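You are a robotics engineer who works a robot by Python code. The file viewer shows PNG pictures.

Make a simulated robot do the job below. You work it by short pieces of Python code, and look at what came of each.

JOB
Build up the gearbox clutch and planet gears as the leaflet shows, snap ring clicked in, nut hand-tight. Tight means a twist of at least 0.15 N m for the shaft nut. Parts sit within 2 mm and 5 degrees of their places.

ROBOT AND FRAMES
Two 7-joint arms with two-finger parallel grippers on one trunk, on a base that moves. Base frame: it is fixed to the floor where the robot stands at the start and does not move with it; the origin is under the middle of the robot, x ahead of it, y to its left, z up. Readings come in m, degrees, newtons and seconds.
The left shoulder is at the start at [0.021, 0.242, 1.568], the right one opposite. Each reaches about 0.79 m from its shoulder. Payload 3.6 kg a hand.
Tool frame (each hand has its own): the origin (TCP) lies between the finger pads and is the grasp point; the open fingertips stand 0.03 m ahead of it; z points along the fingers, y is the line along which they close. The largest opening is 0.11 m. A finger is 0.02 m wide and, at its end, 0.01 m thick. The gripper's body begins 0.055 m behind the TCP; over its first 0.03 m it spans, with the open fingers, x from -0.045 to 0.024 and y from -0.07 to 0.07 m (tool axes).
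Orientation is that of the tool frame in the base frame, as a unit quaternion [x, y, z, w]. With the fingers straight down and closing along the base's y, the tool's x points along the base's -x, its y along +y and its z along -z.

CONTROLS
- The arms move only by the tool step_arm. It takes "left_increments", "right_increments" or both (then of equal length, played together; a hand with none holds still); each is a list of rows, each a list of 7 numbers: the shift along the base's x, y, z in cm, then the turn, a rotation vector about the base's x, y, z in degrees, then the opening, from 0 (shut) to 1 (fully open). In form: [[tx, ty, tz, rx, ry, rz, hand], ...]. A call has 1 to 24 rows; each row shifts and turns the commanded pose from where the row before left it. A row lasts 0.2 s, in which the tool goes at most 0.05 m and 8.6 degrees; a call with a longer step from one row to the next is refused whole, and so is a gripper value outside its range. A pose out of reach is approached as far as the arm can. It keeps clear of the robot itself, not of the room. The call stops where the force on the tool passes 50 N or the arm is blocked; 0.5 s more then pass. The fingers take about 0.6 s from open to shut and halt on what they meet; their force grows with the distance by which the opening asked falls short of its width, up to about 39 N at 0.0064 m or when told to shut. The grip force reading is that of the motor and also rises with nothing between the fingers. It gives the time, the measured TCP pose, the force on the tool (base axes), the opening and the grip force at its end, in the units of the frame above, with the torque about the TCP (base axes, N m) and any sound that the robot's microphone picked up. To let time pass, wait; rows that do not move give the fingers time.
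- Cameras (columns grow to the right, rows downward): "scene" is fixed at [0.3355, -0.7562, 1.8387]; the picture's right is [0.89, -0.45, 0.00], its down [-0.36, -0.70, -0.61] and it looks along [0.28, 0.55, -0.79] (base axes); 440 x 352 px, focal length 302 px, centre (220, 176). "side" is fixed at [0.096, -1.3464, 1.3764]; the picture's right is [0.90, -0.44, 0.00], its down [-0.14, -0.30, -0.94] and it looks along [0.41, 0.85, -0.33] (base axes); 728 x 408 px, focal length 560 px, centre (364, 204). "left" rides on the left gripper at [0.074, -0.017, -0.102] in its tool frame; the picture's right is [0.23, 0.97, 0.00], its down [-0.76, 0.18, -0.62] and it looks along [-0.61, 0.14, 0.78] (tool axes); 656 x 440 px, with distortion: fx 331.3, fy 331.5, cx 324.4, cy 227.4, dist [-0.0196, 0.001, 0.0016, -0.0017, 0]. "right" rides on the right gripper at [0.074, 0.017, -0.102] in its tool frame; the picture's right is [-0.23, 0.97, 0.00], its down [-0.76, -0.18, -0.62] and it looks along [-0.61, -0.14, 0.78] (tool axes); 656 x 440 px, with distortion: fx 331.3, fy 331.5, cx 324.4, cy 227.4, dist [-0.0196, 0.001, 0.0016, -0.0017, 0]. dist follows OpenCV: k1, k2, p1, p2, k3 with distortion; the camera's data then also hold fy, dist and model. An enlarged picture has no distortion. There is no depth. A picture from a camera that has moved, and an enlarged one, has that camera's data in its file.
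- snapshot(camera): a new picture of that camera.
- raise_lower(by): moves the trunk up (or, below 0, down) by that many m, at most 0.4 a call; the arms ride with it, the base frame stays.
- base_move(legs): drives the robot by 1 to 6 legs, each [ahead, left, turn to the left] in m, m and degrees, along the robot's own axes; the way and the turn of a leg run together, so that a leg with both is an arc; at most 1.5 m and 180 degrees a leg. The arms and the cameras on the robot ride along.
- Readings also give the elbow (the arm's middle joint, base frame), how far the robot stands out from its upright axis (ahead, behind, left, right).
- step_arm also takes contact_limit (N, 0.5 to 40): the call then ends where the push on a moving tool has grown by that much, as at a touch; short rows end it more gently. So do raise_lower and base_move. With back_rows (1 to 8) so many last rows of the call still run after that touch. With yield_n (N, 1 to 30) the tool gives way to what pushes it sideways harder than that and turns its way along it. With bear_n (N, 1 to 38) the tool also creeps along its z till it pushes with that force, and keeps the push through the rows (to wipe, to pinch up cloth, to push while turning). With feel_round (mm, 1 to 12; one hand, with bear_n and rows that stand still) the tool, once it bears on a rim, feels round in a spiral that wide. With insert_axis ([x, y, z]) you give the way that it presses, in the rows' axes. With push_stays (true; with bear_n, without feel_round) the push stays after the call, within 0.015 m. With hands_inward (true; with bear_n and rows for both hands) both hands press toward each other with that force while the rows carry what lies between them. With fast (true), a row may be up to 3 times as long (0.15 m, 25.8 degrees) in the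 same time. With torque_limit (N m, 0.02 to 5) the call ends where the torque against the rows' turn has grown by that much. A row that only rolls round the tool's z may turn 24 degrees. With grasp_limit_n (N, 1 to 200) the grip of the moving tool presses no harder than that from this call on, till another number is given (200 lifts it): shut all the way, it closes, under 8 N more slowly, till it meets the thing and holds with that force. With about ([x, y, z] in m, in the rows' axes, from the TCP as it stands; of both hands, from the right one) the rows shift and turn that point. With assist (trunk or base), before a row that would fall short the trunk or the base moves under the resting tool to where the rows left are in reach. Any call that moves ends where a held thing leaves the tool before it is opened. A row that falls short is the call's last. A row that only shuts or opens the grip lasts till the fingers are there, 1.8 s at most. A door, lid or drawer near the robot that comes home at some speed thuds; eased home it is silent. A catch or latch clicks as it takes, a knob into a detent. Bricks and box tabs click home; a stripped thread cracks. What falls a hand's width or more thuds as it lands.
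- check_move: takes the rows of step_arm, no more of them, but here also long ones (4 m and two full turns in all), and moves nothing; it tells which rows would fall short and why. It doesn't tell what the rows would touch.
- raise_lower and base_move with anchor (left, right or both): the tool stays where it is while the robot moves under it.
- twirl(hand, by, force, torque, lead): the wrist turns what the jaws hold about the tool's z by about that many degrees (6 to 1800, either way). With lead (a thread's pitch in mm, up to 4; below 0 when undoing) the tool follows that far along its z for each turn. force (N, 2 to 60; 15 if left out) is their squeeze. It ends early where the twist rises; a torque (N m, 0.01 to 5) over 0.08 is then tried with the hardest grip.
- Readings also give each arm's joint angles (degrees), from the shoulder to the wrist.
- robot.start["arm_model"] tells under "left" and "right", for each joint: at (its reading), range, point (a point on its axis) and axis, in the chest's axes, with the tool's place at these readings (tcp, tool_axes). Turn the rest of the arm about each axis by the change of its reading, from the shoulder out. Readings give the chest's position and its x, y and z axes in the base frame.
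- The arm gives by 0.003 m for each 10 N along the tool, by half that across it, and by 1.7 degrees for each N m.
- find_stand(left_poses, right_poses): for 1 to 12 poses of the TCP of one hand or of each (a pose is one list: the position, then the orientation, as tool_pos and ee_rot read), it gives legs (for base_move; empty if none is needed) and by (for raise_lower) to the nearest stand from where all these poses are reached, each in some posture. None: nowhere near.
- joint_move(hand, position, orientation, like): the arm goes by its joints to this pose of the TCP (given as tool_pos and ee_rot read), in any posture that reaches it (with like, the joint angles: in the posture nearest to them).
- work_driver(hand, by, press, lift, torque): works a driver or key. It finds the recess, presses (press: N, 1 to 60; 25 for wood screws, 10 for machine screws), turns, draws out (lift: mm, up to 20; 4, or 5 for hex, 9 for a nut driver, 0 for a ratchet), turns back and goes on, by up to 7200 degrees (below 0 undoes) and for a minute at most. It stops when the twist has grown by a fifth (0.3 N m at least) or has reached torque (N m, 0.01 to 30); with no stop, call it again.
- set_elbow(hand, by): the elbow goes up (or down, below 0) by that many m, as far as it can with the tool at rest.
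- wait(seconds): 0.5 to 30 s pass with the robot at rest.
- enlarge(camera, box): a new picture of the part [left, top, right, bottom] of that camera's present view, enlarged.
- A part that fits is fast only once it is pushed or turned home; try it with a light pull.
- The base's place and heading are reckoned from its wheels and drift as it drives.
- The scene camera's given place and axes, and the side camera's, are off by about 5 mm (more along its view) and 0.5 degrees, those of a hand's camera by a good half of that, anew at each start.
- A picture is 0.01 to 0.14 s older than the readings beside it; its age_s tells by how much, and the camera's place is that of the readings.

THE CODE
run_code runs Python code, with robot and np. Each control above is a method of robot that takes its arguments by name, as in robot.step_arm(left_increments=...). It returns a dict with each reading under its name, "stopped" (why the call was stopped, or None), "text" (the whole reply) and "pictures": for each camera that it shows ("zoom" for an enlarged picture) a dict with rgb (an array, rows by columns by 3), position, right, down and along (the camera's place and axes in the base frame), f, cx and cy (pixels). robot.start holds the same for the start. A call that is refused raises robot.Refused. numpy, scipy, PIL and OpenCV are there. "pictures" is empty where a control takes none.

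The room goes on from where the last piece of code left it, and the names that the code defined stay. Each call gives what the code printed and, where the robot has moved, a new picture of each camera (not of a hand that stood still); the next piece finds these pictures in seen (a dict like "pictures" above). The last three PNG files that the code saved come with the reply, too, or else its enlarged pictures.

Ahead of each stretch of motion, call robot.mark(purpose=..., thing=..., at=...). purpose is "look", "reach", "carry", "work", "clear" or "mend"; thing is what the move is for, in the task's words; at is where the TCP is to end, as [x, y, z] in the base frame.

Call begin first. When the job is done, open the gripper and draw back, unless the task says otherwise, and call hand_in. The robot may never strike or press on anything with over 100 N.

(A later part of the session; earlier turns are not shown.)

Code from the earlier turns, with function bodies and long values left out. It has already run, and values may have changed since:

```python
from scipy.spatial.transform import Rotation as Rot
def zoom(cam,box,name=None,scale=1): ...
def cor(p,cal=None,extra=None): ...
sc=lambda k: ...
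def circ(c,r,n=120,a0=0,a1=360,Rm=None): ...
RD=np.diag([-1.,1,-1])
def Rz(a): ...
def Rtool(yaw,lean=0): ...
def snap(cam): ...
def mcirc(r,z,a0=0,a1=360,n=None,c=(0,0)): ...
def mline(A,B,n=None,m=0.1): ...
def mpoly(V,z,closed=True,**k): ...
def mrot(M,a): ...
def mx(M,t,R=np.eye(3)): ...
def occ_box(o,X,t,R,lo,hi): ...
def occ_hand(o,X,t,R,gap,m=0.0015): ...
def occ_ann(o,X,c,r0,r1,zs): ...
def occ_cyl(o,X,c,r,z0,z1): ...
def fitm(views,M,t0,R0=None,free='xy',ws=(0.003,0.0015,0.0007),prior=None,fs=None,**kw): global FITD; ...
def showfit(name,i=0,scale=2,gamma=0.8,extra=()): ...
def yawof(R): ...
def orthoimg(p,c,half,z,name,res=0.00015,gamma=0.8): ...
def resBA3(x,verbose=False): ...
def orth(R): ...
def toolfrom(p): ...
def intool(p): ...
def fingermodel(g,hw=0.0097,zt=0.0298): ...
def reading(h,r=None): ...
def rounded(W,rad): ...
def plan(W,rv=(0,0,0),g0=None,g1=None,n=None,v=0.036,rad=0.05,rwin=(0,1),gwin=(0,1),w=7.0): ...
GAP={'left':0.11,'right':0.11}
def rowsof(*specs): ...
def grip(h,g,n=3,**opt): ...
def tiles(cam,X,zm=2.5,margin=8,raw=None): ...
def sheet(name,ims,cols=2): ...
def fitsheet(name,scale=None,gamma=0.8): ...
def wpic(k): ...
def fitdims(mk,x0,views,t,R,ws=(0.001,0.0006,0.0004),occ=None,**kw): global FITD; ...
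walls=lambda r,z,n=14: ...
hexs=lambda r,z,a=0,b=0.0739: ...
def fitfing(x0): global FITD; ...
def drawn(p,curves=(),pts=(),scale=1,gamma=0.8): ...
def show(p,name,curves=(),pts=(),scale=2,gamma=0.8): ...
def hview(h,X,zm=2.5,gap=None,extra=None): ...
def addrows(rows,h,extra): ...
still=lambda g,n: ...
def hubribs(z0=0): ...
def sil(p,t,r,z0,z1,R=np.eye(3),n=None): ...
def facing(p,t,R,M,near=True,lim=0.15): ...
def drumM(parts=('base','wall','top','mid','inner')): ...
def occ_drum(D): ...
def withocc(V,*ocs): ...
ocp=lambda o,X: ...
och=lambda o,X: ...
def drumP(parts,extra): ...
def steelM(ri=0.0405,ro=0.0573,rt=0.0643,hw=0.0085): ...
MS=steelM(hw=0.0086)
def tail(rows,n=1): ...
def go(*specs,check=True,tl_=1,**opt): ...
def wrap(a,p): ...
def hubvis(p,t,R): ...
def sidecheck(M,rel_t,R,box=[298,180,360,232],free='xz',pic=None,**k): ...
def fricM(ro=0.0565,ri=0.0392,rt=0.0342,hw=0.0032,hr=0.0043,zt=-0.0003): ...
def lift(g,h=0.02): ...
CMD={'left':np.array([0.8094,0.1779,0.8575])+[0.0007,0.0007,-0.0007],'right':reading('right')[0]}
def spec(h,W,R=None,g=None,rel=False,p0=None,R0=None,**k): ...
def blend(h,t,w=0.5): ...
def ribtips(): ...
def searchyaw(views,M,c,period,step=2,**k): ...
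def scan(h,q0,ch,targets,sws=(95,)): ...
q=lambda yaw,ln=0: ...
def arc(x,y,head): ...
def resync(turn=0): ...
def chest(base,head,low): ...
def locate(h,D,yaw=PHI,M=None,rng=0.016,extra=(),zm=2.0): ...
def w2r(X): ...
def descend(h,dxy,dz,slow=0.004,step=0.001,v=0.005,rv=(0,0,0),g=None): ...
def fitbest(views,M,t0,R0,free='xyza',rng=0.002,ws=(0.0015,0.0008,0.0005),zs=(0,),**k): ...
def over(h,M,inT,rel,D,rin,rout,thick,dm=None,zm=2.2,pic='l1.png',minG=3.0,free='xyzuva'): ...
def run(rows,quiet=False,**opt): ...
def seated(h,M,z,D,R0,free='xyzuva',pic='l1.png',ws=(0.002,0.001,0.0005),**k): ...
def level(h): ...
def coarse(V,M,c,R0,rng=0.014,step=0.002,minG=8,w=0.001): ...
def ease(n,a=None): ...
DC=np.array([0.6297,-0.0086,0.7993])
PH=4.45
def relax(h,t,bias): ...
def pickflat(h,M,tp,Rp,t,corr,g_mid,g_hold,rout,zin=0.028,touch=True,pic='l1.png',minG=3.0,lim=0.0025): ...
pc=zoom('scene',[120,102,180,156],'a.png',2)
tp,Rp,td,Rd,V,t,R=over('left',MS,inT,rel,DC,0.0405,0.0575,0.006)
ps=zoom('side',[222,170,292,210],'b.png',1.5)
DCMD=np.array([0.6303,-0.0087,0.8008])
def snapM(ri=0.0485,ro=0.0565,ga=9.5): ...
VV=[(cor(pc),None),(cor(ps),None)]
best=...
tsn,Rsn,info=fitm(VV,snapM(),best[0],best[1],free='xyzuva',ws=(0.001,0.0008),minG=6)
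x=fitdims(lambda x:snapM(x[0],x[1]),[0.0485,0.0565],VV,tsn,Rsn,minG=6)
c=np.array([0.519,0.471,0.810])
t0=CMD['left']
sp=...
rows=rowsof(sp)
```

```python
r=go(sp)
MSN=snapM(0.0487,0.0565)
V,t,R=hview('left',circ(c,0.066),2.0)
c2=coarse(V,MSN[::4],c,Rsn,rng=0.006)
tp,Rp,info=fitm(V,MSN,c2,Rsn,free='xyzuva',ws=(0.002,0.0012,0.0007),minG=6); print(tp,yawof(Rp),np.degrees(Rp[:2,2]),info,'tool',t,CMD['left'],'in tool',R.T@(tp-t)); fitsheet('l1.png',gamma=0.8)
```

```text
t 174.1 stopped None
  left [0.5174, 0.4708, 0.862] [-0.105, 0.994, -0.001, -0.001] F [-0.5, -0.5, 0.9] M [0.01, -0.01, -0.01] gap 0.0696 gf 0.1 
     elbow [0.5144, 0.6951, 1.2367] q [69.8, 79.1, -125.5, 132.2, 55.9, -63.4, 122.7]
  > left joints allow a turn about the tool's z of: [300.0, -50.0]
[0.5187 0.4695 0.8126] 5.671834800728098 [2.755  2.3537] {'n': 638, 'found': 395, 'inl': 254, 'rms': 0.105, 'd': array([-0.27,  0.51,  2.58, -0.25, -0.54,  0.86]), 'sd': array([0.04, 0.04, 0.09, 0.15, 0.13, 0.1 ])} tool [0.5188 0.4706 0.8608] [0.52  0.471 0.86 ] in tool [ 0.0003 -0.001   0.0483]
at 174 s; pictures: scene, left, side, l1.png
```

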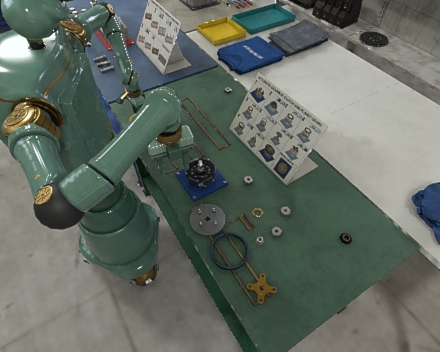

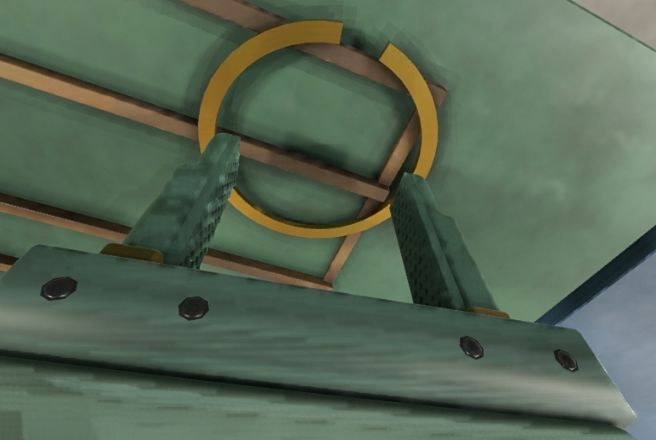

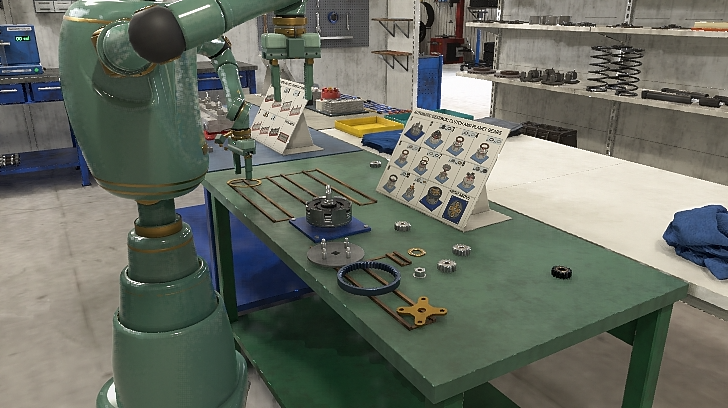

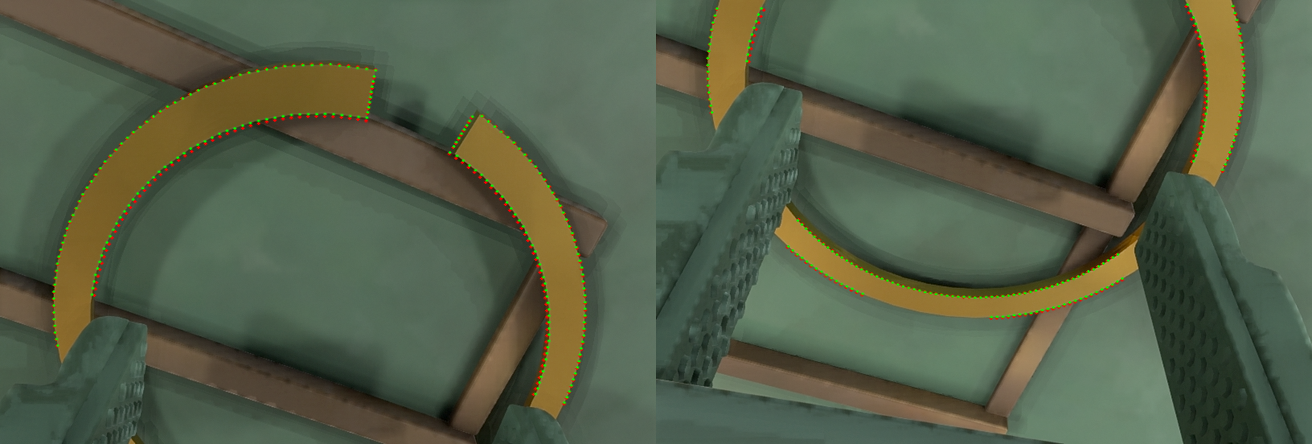

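```python
def fitall(V,t0,R0,ro,ri,ga=9.5,it=3):
    for i in range(it):
        x=fitdims(lambda x:snapM(x[0],ro,x[1]*1000),[ri,ga/1000],V,t0,R0,minG=6,ws=(0.001,0.0006)); ri,ga=x[0][0],x[0][1]*1000
        t0,R0,info=fitm(V,snapM(ri,ro,ga),t0,R0,free='xyzuva',ws=(0.0015,0.0008),minG=6)
    return t0,R0,ri,ga,info
for ro in(0.0565,0.0573,0.0580):
    o=np.array(V[0][0]['position']); t1=o+(tp-o)*ro/0.0565
    t1,R1,ri,ga,info=fitall(V,t1,Rp,ro,0.0492*ro/0.0565); print('hand',ro,ri,ga,t1,yawof(R1),np.degrees(R1[:2,2]),info['inl'],info['found'],info['rms'])
    best=None
    for dz in(-0.002,0,0.002):
      for dy in(-0.002,0,0.002):
        t2,R2,info=fitm(VV,snapM(ri,ro,ga),tsn+[-0.001,dy,dz],R1,free='xyzuva',ws=(0.002,0.0012,0.0008),minG=6)
        if best is None or info['inl']>best[2]['inl']: best=(t2,R2,info)
    t2,R2,info=best; print('  fixed',w2r(t2),yawof(R2),np.degrees(R2[:2,2]),info['inl'],info['found'],info['rms'])
fitsheet('a.png')
```

```text
hand 0.0565 0.04913884731100549 9.483682448132717 [0.5188 0.4695 0.8124] 5.632036653713308 [3.1567 2.3536] 391 398 0.044
  fixed [0.5188 0.4701 0.8098] 5.1828986988066355 [3.416  2.1526] 598 821 0.151
hand 0.0573 0.0498348631182905 9.484955311952453 [0.5197 0.4699 0.8103] 5.632689360232478 [3.1584 2.3538] 391 398 0.044
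  fixed [0.5182 0.4702 0.8099] 5.438635205391472 [3.454  2.4715] 826 871 0.119
hand 0.058 0.050443362316217426 9.484559516274244 [0.5206 0.4702 0.8085] 5.641767903803855 [3.1558 2.3542] 393 398 0.044
  fixed [0.5177 0.4704 0.8098] 5.564133020386444 [3.4813 2.7907] 630 850 0.147
at 174 s; pictures: a.png
```

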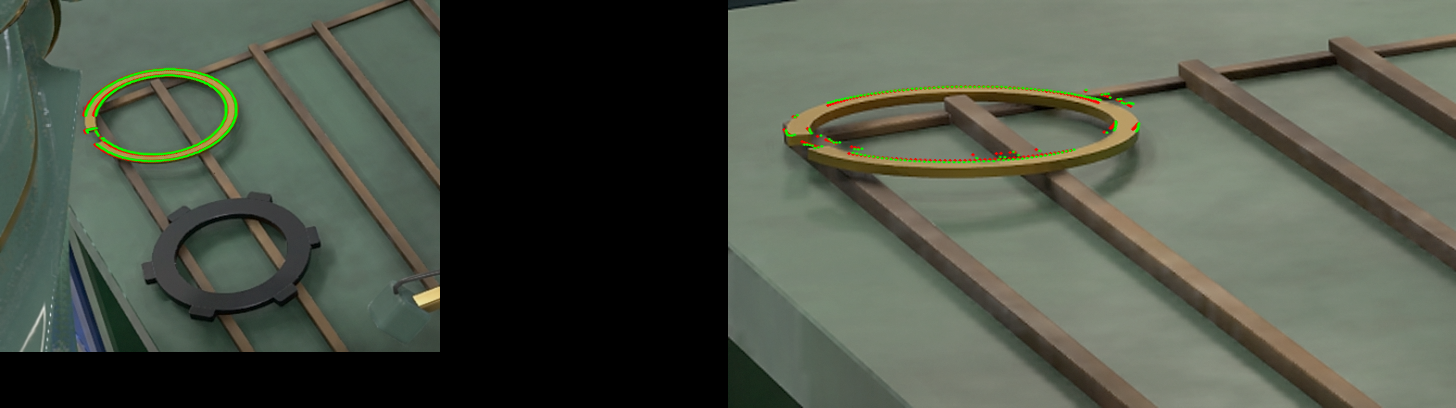

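```python
MSN=snapM(0.0499,0.0574,9.5)
o=np.array(V[0][0]['position'])
tp,Rp,info=fitm(V,MSN,o+(tp-o)*0.0574/0.0565,Rp,free='xyzuva',ws=(0.0015,0.0008),minG=6); print(tp,yawof(Rp),np.degrees(Rp[:2,2]),info)
nrm=Rp[:,2]; ax=np.cross([0,0,1],nrm); Rt_=Rot.from_rotvec(ax/np.linalg.norm(ax)*np.arcsin(np.linalg.norm(ax))).as_matrix()
rv=np.degrees(Rot.from_matrix(Rt_).as_rotvec()); goal=tp+0.0285*nrm; d=goal-t; print(goal,d,rv,reading('left')[0]-CMD['left'])
r=run(descend('left',(d[0]-0.0010,d[1]),d[2]+0.0005,slow=0.004,step=0.002,v=0.006,rv=rv,g=0.073),contact_limit=3)
V,t,R=hview('left',circ(tp,0.064),2.0)
tp,Rp,info=fitm(V,MSN,tp,Rp,free='xyzuva',ws=(0.003,0.0015,0.0007),minG=6); print(tp,yawof(Rp),np.degrees(Rp[:2,2]),info,'tool',t,CMD['left'],'in tool',R.T@(tp-t),np.degrees((R.T@Rp[:,2])[:2])); fitsheet('l1.png',gamma=0.8)
```

```text
[0.5198 0.4699 0.8101] 5.625326597329299 [3.1424 2.3521] {'n': 644, 'found': 398, 'inl': 391, 'rms': 0.047, 'd': array([ 0.02, -0.04, -0.15, -0.  ,  0.39, -0.05]), 'sd': array([0.03, 0.03, 0.08, 0.1 , 0.1 , 0.12])}
[0.5214 0.4711 0.8385] [ 0.0026  0.0005 -0.0223] [-2.3539  3.1449  0.    ] [-0.0026 -0.0002  0.002 ]
t 175.5 stopped None
  left [0.5222, 0.4713, 0.839] [-0.104, 0.994, -0.018, -0.031] F [-0.2, 0.0, -0.4] M [-0.01, 0.0, 0.01] gap 0.0725 gf 0.2 
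     elbow [0.5185, 0.6851, 1.2275] q [66.5, 77.4, -123.3, 126.6, 58.7, -56.4, 115.9]
  > left joints allow a turn about the tool's z of: [290.0, -60.0]
[0.5196 0.4701 0.8094] 5.509207543465658 [3.1636 2.4695] {'n': 420, 'found': 270, 'inl': 266, 'rms': 0.052, 'd': array([-0.26,  0.16, -0.66, -0.12,  0.02, -0.11]), 'sd': array([0.03, 0.04, 0.09, 0.14, 0.19, 0.09])} tool [0.5204 0.471  0.8377] [0.5216 0.4715 0.8382] in tool [-0.0007  0.0001  0.0283] [0.0176 0.1519]
at 176 s; pictures: scene, left, side, l1.png
```

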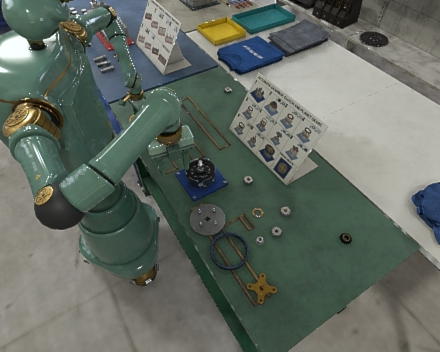

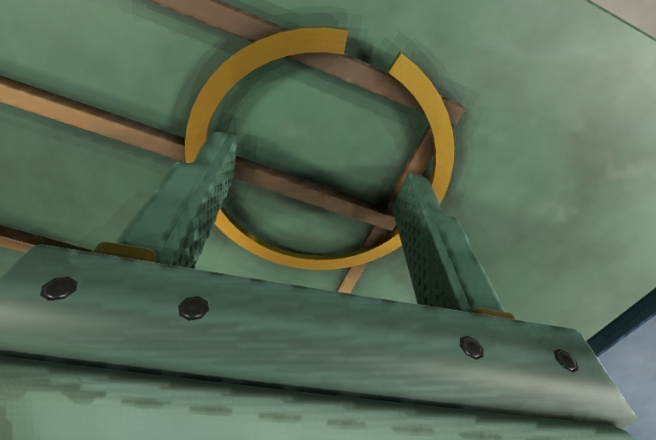

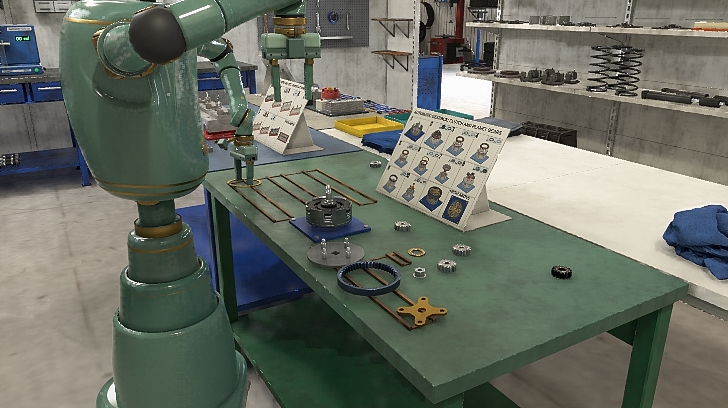

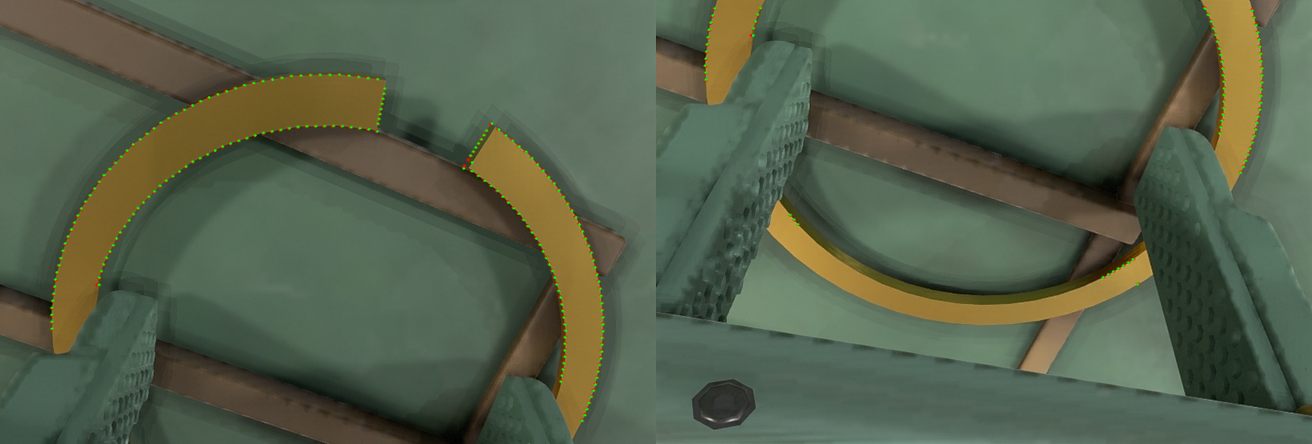

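```python
r=run({'left_increments':still(0.0775,1)+still(0.081,1)+still(0.085,2)+lift(0.085)})
V,t,R=hview('left',circ(tp+[0,0,0.02],0.064),2.0)
tp,Rp,info=fitm(V,MSN,t+R@[0,0,0.0283],Rp,free='xyzuva',ws=(0.003,0.0015,0.0007),minG=6); print(tp,yawof(Rp),np.degrees(Rp[:2,2]),info,'tool',t,CMD['left'],'in tool',R.T@(tp-t),np.degrees((R.T@Rp[:,2])[:2])); fitsheet('l1.png',gamma=0.8)
```

```text
t 182.8 stopped None
  left [0.5198, 0.4727, 0.8578] [-0.105, 0.994, -0.018, -0.032] F [-1.1, -0.6, -1.0] M [0.01, 0.01, 0.01] gap 0.0799 gf 0.0 
     elbow [0.5083, 0.699, 1.2392] q [68.3, 80.7, -122.3, 130.1, 61.9, -59.5, 114.3]
  > left joints allow a turn about the tool's z of: [290.0, -60.0]
[0.518  0.4723 0.8301] 5.611656516479576 [3.     2.2195] {'n': 430, 'found': 271, 'inl': 269, 'rms': 0.058, 'd': array([ 0.32,  0.08,  0.36,  0.26, -0.16,  0.09]), 'sd': array([0.03, 0.04, 0.08, 0.13, 0.17, 0.09])} tool [0.5194 0.4733 0.858 ] [0.5216 0.4715 0.8582] in tool [-0.0003 -0.      0.0279] [0.3065 0.0414]
at 183 s; pictures: scene, left, side, l1.png
```

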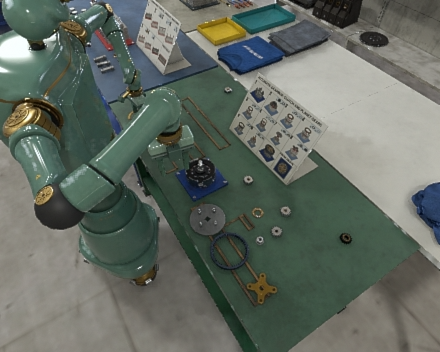

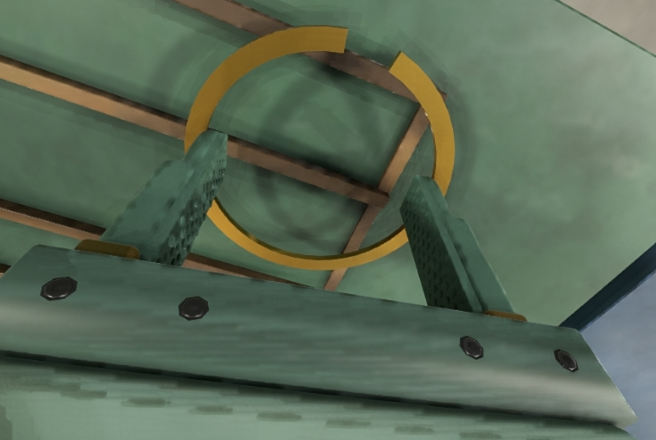

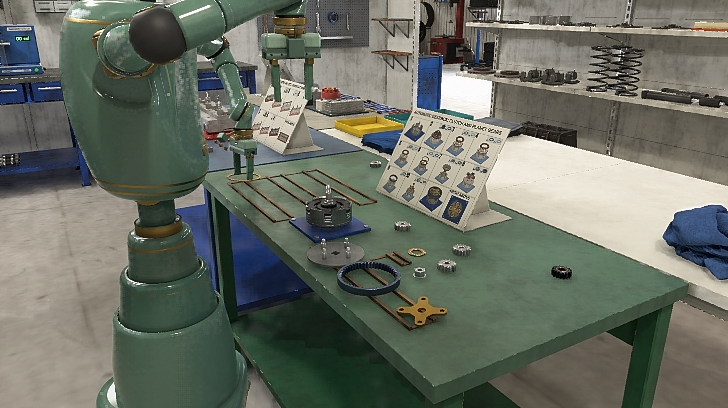

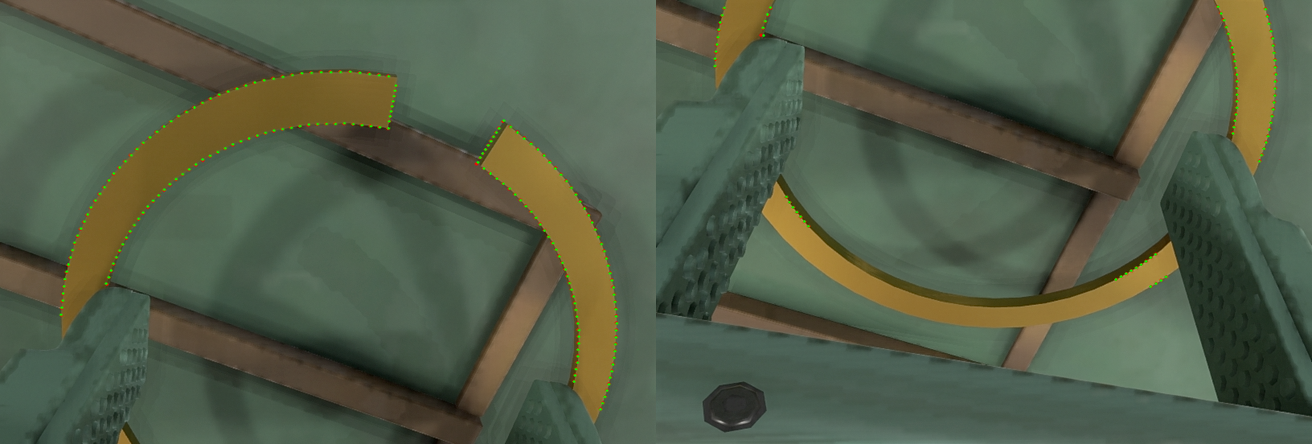

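```python
inT=np.array([-0.0003,0,0.028]); rel=yawof(Rp)-yawof(R@RD); print(rel)
yaw=4.3-rel; Rg=Rtool(yaw); tgt=np.array([DCMD[0],DCMD[1],DCMD[2]+0.080])-Rg@inT; print(yaw,tgt)
robot.mark(purpose='carry',thing='snap ring',at=[float(tgt[0]),float(tgt[1]),0.893])
t0=CMD['left']
r=go(spec('left',[[t0[0]+0.015,t0[1]-0.05,0.90],[0.595,0.14,0.968],[tgt[0],tgt[1],0.968],tgt],R=Rg,rad=0.02,rwin=(0,0.6)))
tp,Rp,td,Rd,V,t,R=over('left',MSN,inT,rel,DC,0.0499,0.0574,0.003,minG=6); print(t,CMD['left'])
```

```text
-6.4368033023767355
10.736803302376735 [ 0.63   -0.0088  0.9088]
t 187.6 stopped None
  left [0.6282, -0.0091, 0.9098] [-0.094, 0.996, 0.002, -0.002] F [-0.2, 0.4, -0.4] M [-0.03, 0.02, 0.01] gap 0.0799 gf 0.0 
     elbow [0.5836, 0.2605, 1.1849] q [76.5, -8.1, -100.8, 54.1, 106.0, -87.4, 122.9]
  > left joints allow a turn about the tool's z of: [290.0, -50.0]
part [ 0.6277 -0.0098  0.8815] yaw 4.45 tilt [-0.17 -0.28] 200 224 in tool [-0.0003  0.      0.0281]
drum [ 0.6296 -0.01    0.7999] yaw 4.44 {'n': 1068, 'found': 195, 'inl': 186, 'rms': 0.107, 'd': array([-0.12, -1.37,  0.55]), 'sd': array([0.04, 0.03, 0.08, 0.05])}
part - drum [-1.87  0.22 81.62] yaw diff 0.01
[ 0.6275 -0.0099  0.9095] [ 0.63   -0.0088  0.9088]
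at 188 s; pictures: scene, left, side, l1.png
```

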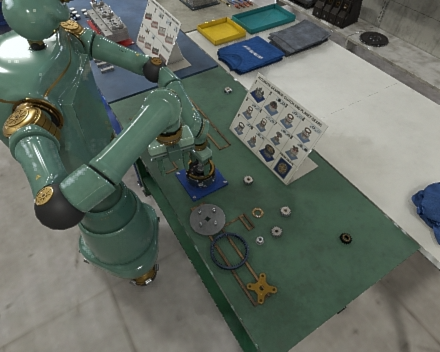

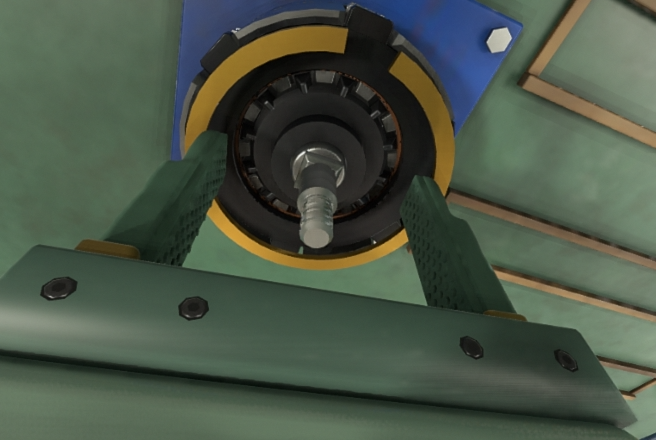

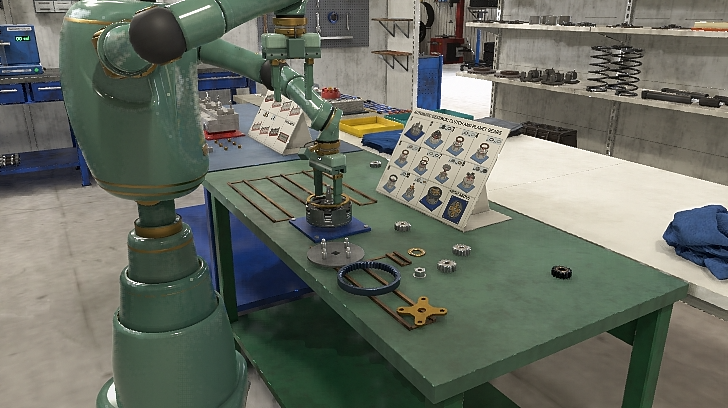

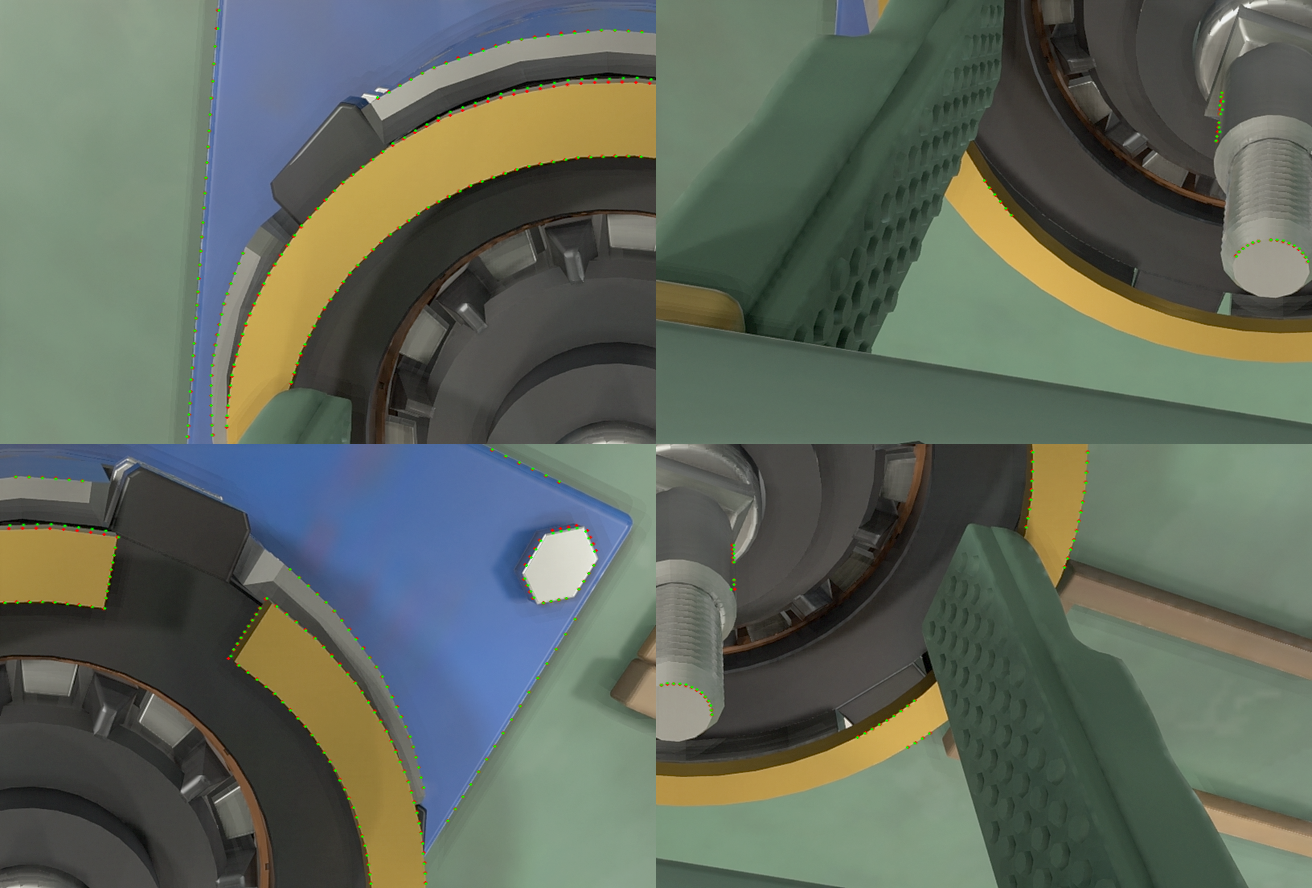

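```python
r=run(descend('left',(0.0008,-0.0001),-0.017,slow=0.009,step=0.001,v=0.003),contact_limit=4); print(r['text'][:300])
tp,Rp,td,Rd,V,t,R=over('left',MSN,inT,rel,DC,0.0499,0.0574,0.003,minG=6); print(t,CMD['left'])
zoom('side',[298,195,360,235],'s.png',1)
```

```text
t 190.6 stopped stopped in row 12 (left hand): the force on the tool changed by as much as was asked; the commanded pose now lies on the row's line, as far along as the tool got
  left [0.6301, -0.0077, 0.8958] [-0.094, 0.996, 0.001, -0.001] F [2.3, -0.6, -0.9] M [-0.01, -0.01, 0.0] gap 0.0799 gf 0.1 
     elbow [0.579, 0.2597, 1.1781] q [74.8, -8.9, -100.9, 51.5, 104.3, -85.9, 120.9]
  > left joints allow a turn about the tool's z of: [290.0, -50.0]
  > heard: snap
  > stopped in row 12 (left hand): the force on the tool changed by as much as was asked; the commanded pose now lies on the row's line, as far along as the tool got
time: 190.6
left_tool_pos: [0.6301, -0.0077, 0.8958]
left_ee_rot: [-0.094, 0.996, 0.001, -0.001]
left_contact_force: [2.3, -0.6, -0.9]
left_wrist_torque: [-0.01, -0.01, 0.0]
left_finger_gap: 0.0799
left_finger_force: 0.1
left_joint angles: [74.8, -8.9, -100.9, 51.5, 104.3, -85.9, 120.9]
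left_elbow: 
part [ 0.6288 -0.0084  0.867 ] yaw 4.42 tilt [-0.18 -0.05] 218 220 in tool [-0.0003 -0.      0.028 ]
drum [ 0.6287 -0.0085  0.7993] yaw 4.51 {'n': 980, 'found': 164, 'inl': 153, 'rms': 0.102, 'd': array([-0.96,  0.13, -0.02]), 'sd': array([0.04, 0.03, 0.09, 0.06])}
part - drum [ 0.05  0.02 67.68] yaw diff -0.09
[ 0.6285 -0.0085  0.895 ] [ 0.6308 -0.0089  0.8958]
at 191 s; pictures: scene, left, side, l1.png, s.png
```

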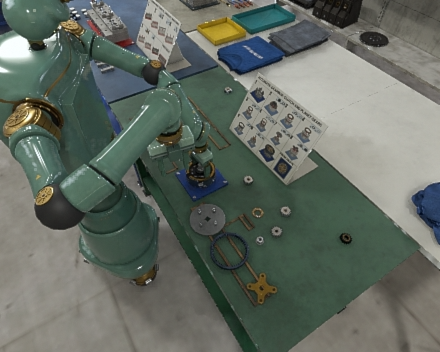

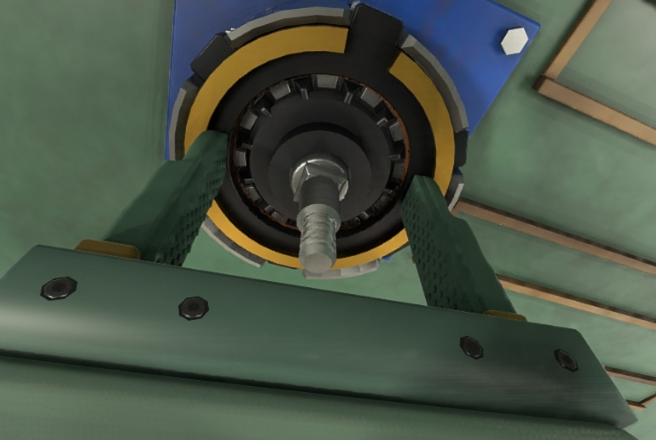

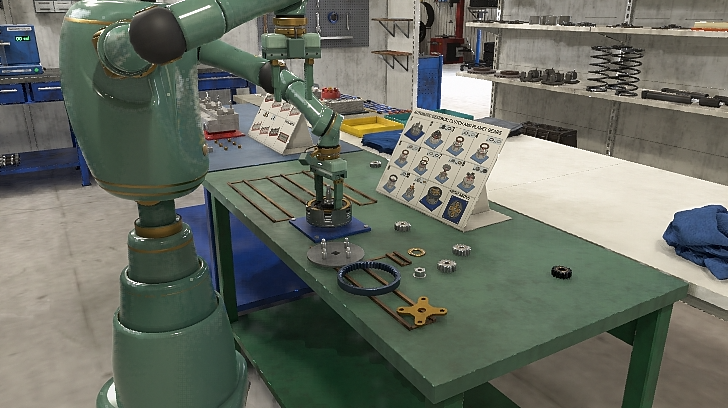

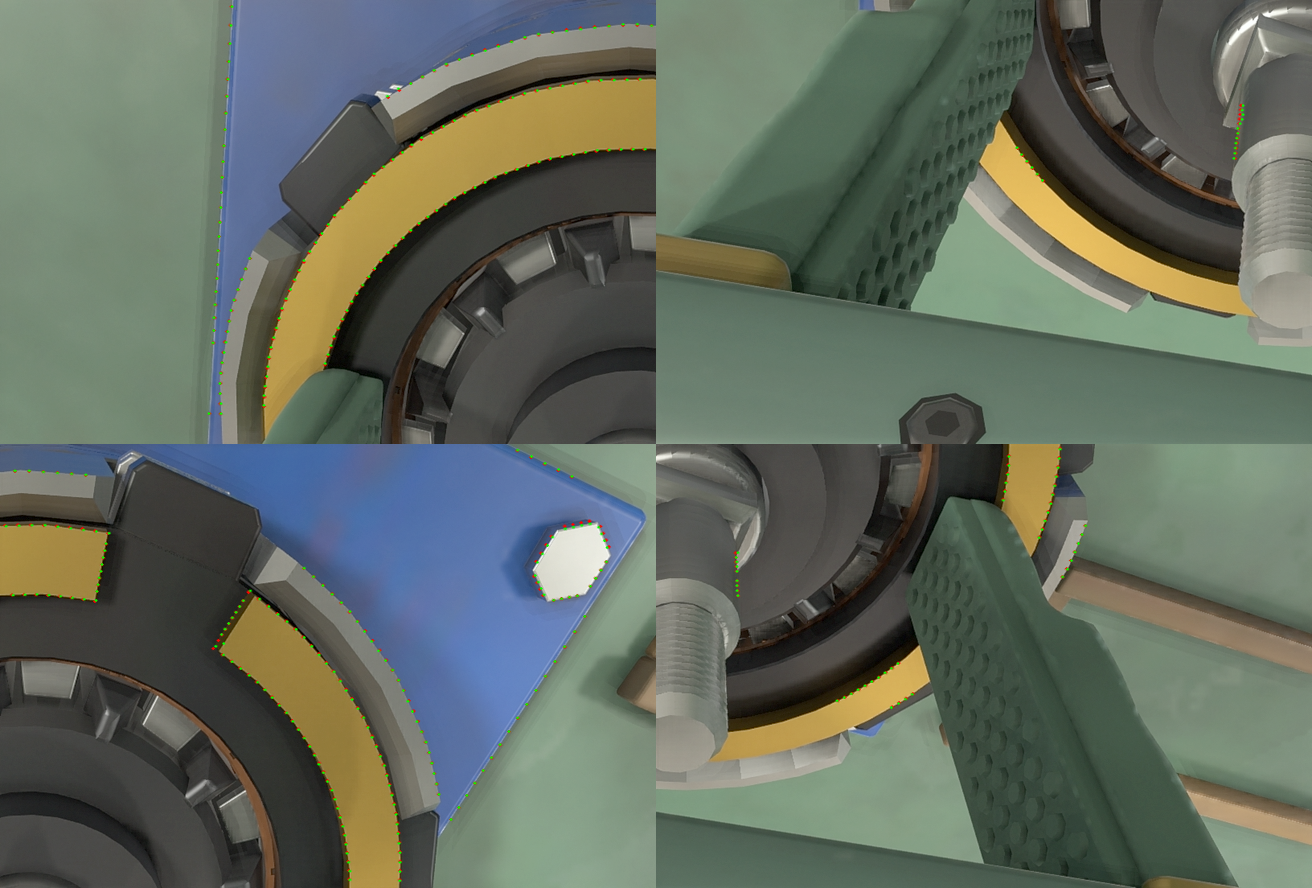

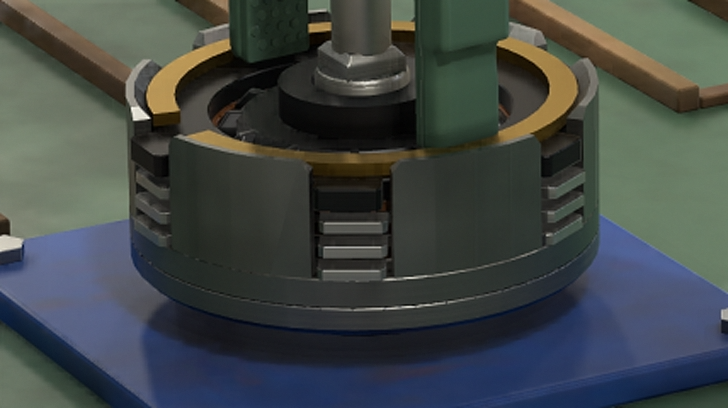

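```python
robot.mark(purpose='work',thing='snap ring',at=[0.6305,-0.0088,0.893])
g=GAP['left']; z0=CMD['left'][2]
r=run({'left_increments':[[0,0,-0.1,0,0,0,g/0.11]]*10},contact_limit=22)
tp,Rp,td,Rd,V,t,R=over('left',MSN,inT,rel,DC,0.0499,0.0574,0.003,minG=6); print(t,CMD['left'])
zoom('side',[298,195,360,235],'s.png',1)
```

```text
t 193.4 stopped stopped in row 10 (left hand): the force on the tool changed by as much as was asked; the commanded pose now lies on the row's line, as far along as the tool got
  left [0.6301, -0.0078, 0.8957] [-0.094, 0.996, 0.001, -0.001] F [-0.6, 1.9, 2.2] M [0.08, -0.07, 0.06] gap 0.0799 gf 0.0 
     elbow [0.5773, 0.2607, 1.1785] q [74.6, -9.1, -100.6, 51.1, 104.2, -86.1, 120.8]
  > left joints allow a turn about the tool's z of: [290.0, -50.0]
  > stopped in row 10 (left hand): the force on the tool changed by as much as was asked; the commanded pose now lies on the row's line, as far along as the tool got
part [ 0.6288 -0.0084  0.8669] yaw 4.43 tilt [-0.14 -0.05] 220 221 in tool [-0.0003  0.      0.028 ]
drum [ 0.6288 -0.0084  0.7993] yaw 4.51 {'n': 980, 'found': 165, 'inl': 155, 'rms': 0.106, 'd': array([-0.91,  0.15, -0.04]), 'sd': array([0.04, 0.03, 0.09, 0.06])}
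part - drum [ 0.05  0.02 67.68] yaw diff -0.08
[ 0.6285 -0.0086  0.8949] [ 0.6308 -0.0089  0.8957]
at 193 s; pictures: scene, side, l1.png, s.png
```

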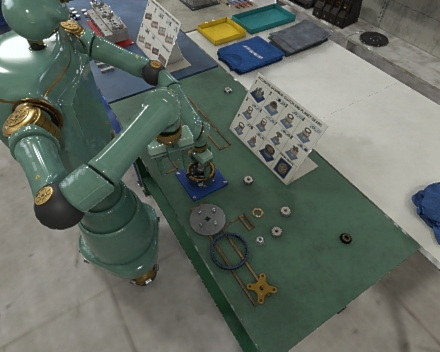

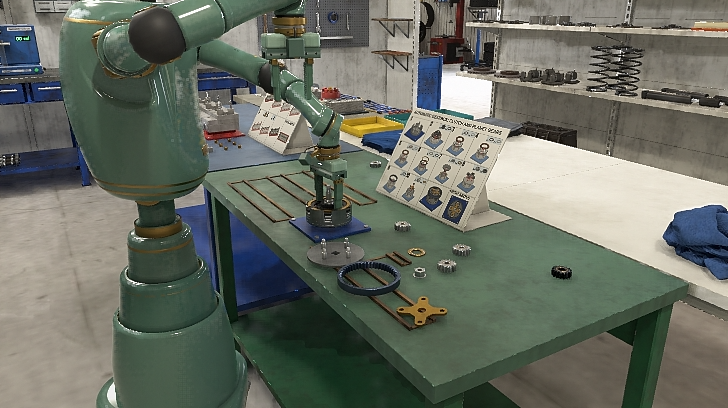

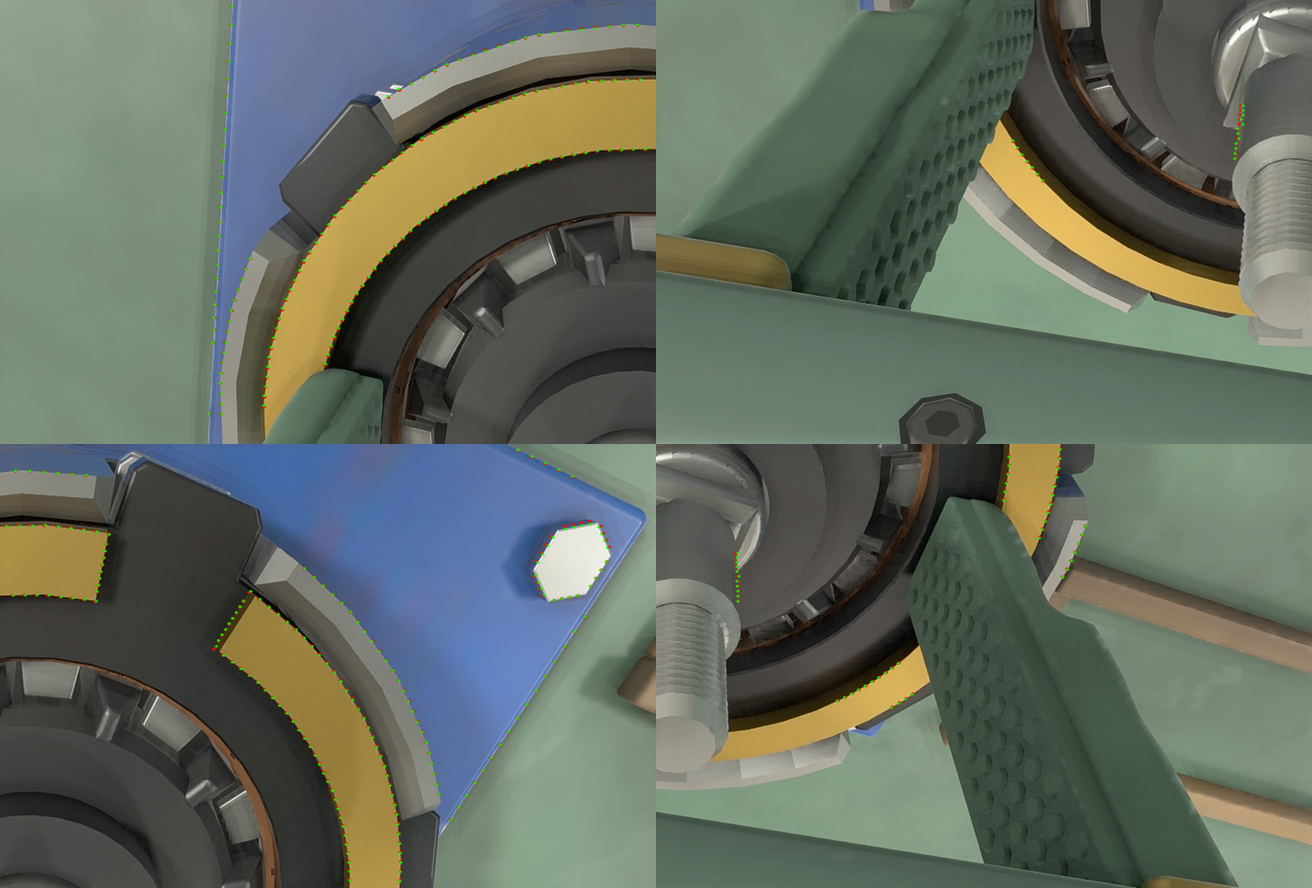

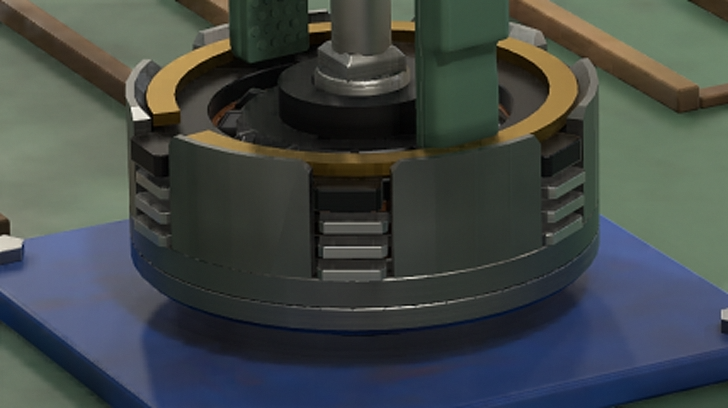

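```python
r=run({'left_increments':[[0,0,0.1,0,0,0,g/0.11]]*5},contact_limit=7); print(r['left_contact_force'] if 'left_contact_force' in r else r.keys())
tp,Rp,td,Rd,V,t,R=over('left',MSN,inT,rel,DC,0.0499,0.0574,0.003,minG=6,pic=None); print(t,CMD['left'])
zoom('side',[303,203,339,225],'s.png',1.5)
zoom('side',[404,108,512,226],'b.png',1.5)
```

```text
t 194.8 stopped stopped in row 5 (left hand): the force on the tool changed by as much as was asked; the commanded pose now lies on the row's line, as far along as the tool got
  left [0.6287, -0.0086, 0.8982] [-0.094, 0.996, 0.001, -0.001] F [0.1, 0.6, 1.2] M [0.02, -0.02, -0.06] gap 0.0799 gf 0.2 
     elbow [0.5786, 0.2601, 1.1795] q [74.7, -8.8, -100.6, 51.7, 104.2, -86.2, 121.2]
  > left joints allow a turn about the tool's z of: [290.0, -50.0]
  > heard: pop
  > stopped in row 5 (left hand): the force on the tool changed by as much as was asked; the commanded pose now lies on the row's line, as far along as the tool got
[0.1, 0.6, 1.2]
part [ 0.629  -0.0089  0.8682] yaw 4.47 tilt [-0.08 -0.02] 219 221 in tool [-0.0003 -0.      0.028 ]
drum [ 0.6293 -0.0089  0.7995] yaw 4.60 {'n': 1000, 'found': 169, 'inl': 158, 'rms': 0.117, 'd': array([-0.38, -0.31,  0.17]), 'sd': array([0.04, 0.03, 0.09, 0.06])}
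part - drum [-0.33  0.01 68.7 ] yaw diff -0.13
[ 0.6287 -0.009   0.8962] [ 0.6308 -0.0089  0.8982]
at 195 s; pictures: scene, side, s.png, b.png
```

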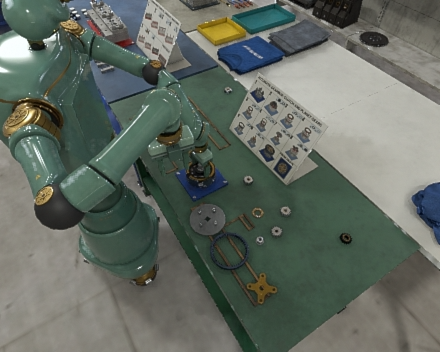

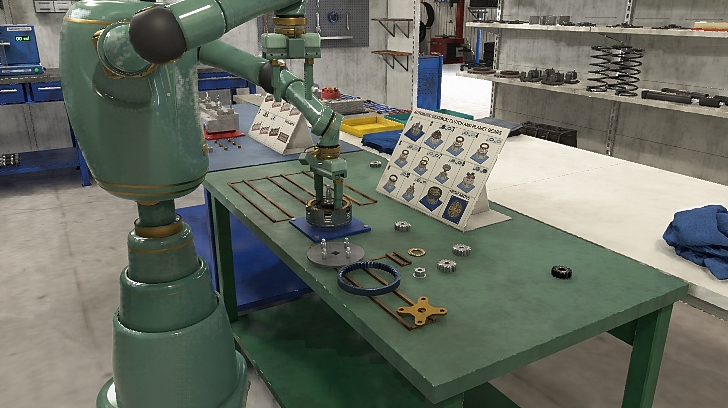

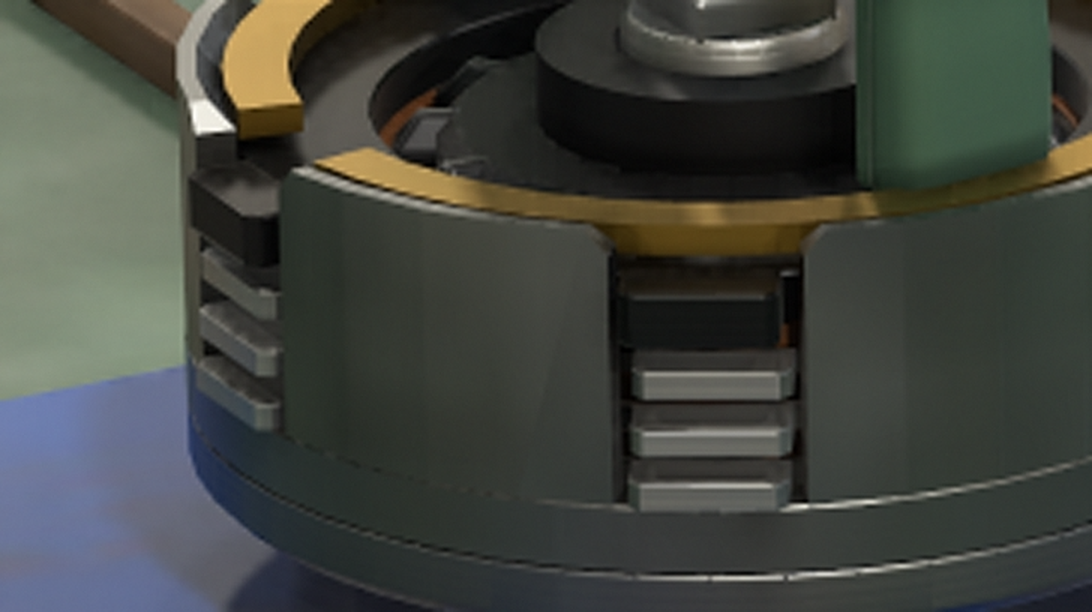

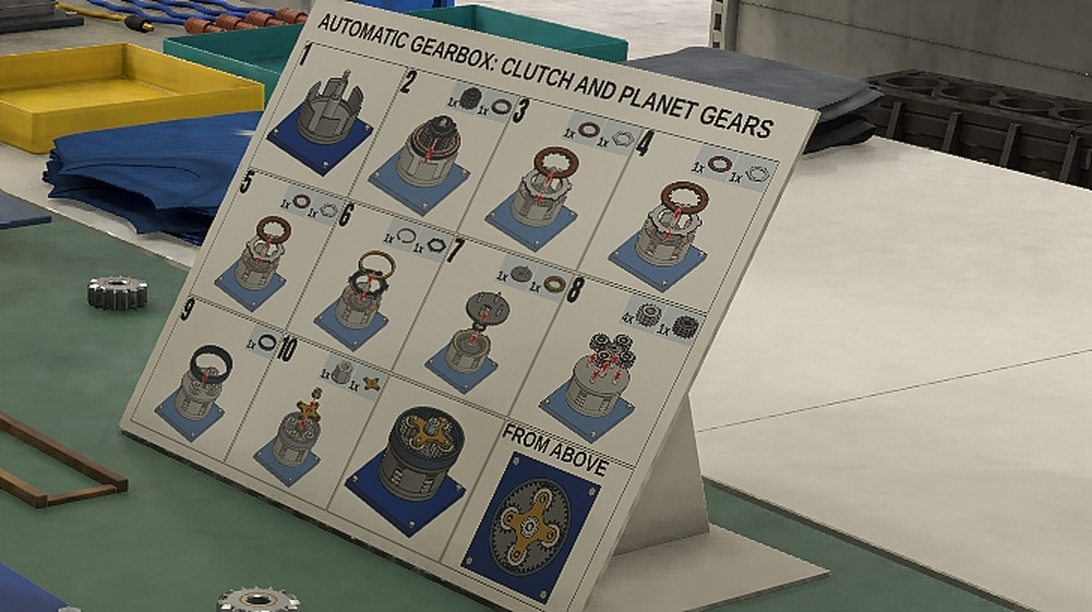

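```python
robot.mark(purpose='work',thing='snap ring',at=[0.6305,-0.0088,0.893])
g=0.0885
r=run({'left_increments':[[0,0,a,0,0,0,g/0.11] for a in(0.2,0.35,0.25,0)]})
r=run(descend('left',(0.0,0.0),-0.016,slow=0.010,step=0.00125,v=0.003),contact_limit=4)
tp,Rp,td,Rd,V,t,R=over('left',MSN,inT,rel,DC,0.0499,0.0574,0.003,minG=6,pic=None); print(t,CMD['left'])
r=run({'left_increments':still(g,6)},bear_n=35,push_stays=True); print(r['text'][:260])
tp,Rp,td,Rd,V,t,R=over('left',MSN,inT,rel,DC,0.0499,0.0574,0.003,minG=6,pic=None); print(t,CMD['left'])
zoom('side',[303,203,339,225],'s.png',1.5)
```

```text
t 195.7 stopped None
  left [0.6285, -0.0099, 0.9027] [-0.094, 0.996, 0.001, -0.001] F [-0.3, 0.4, -1.2] M [0.0, -0.01, 0.0] gap 0.0807 gf 0.1 
     elbow [0.58, 0.2633, 1.1818] q [75.4, -8.5, -100.3, 52.8, 104.7, -87.0, 122.0]
  > left joints allow a turn about the tool's z of: [290.0, -50.0]
t 197.9 stopped stopped in row 7 (left hand): the force on the tool changed by as much as was asked; the commanded pose now lies on the row's line, as far along as the tool got
  left [0.6299, -0.0091, 0.8945] [-0.094, 0.996, 0.001, -0.001] F [-1.2, 1.5, -2.3] M [-0.08, -0.1, -0.02] gap 0.0807 gf 0.0 
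     elbow [0.5792, 0.2607, 1.178] q [74.5, -8.9, -100.3, 51.3, 104.0, -86.2, 120.9]
  > left joints allow a turn about the tool's z of: [290.0, -50.0]
  > heard: snap
  > stopped in row 7 (left hand): the force on the tool changed by as much as was asked; the commanded pose now lies on the row's line, as far along as the tool got
part [ 0.6296 -0.0082  0.8683] yaw 4.37 tilt [-0.1  -0.13] 218 220 in tool [-0.0004  0.      0.028 ]
drum [ 0.6295 -0.0081  0.8006] yaw 4.40 {'n': 1000, 'found': 169, 'inl': 155, 'rms': 0.112, 'd': array([-0.17,  0.47,  1.34]), 'sd': array([0.04, 0.03, 0.09, 0.07])}
part - drum [ 0.06 -0.04 67.69] yaw diff -0.03
[ 0.6293 -0.0083  0.8963] [ 0.6308 -0.0089  0.8945]
t 203.8 stopped None
  left [0.6299, -0.0092, 0.8945] [-0.094, 0.996, 0.001, -0.001] F [-0.3, 5.5, 34.0] M [0.21, 0.16, 0.08] gap 0.0807 gf 0.1 
     elbow [0.577, 0.2595, 1.1767] q [74.1, -9.6, -99.9, 49.8, 103.8, -86.4, 120.1]
  > left joints allow a turn about the tool's z of: [290.0, -50.0]
time: 203.8
left_tool_pos: [0.6299, -0.0092, 0.8945]
left_ee_rot: [-0.094, 0.996, 0.001, -0.001]
left_contact_force: [-0.3, 5.5, 34.0]
left_mean force: [0.45, 4.36, 26.25]
left_still pressing with: 35
left_wrist_torque: [0.21, 0.16, 0.08]
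left_finger_gap: 0.08
part [ 0.6286 -0.0077  0.8683] yaw 4.70 tilt [-0.07  2.63] 196 227 in tool [0.0005 0.0008 0.028 ]
drum [ 0.6283 -0.0086  0.7996] yaw 4.44 {'n': 1004, 'found': 155, 'inl': 138, 'rms': 0.131, 'd': array([-1.37,  0.04,  0.3 ]), 'sd': array([0.06, 0.04, 0.1 , 0.06])}
part - drum [ 0.28  0.81 68.71] yaw diff 0.26
[ 0.6293 -0.0085  0.8963] [ 0.6308 -0.0089  0.8945]
at 209 s; pictures: scene, side, s.png
```

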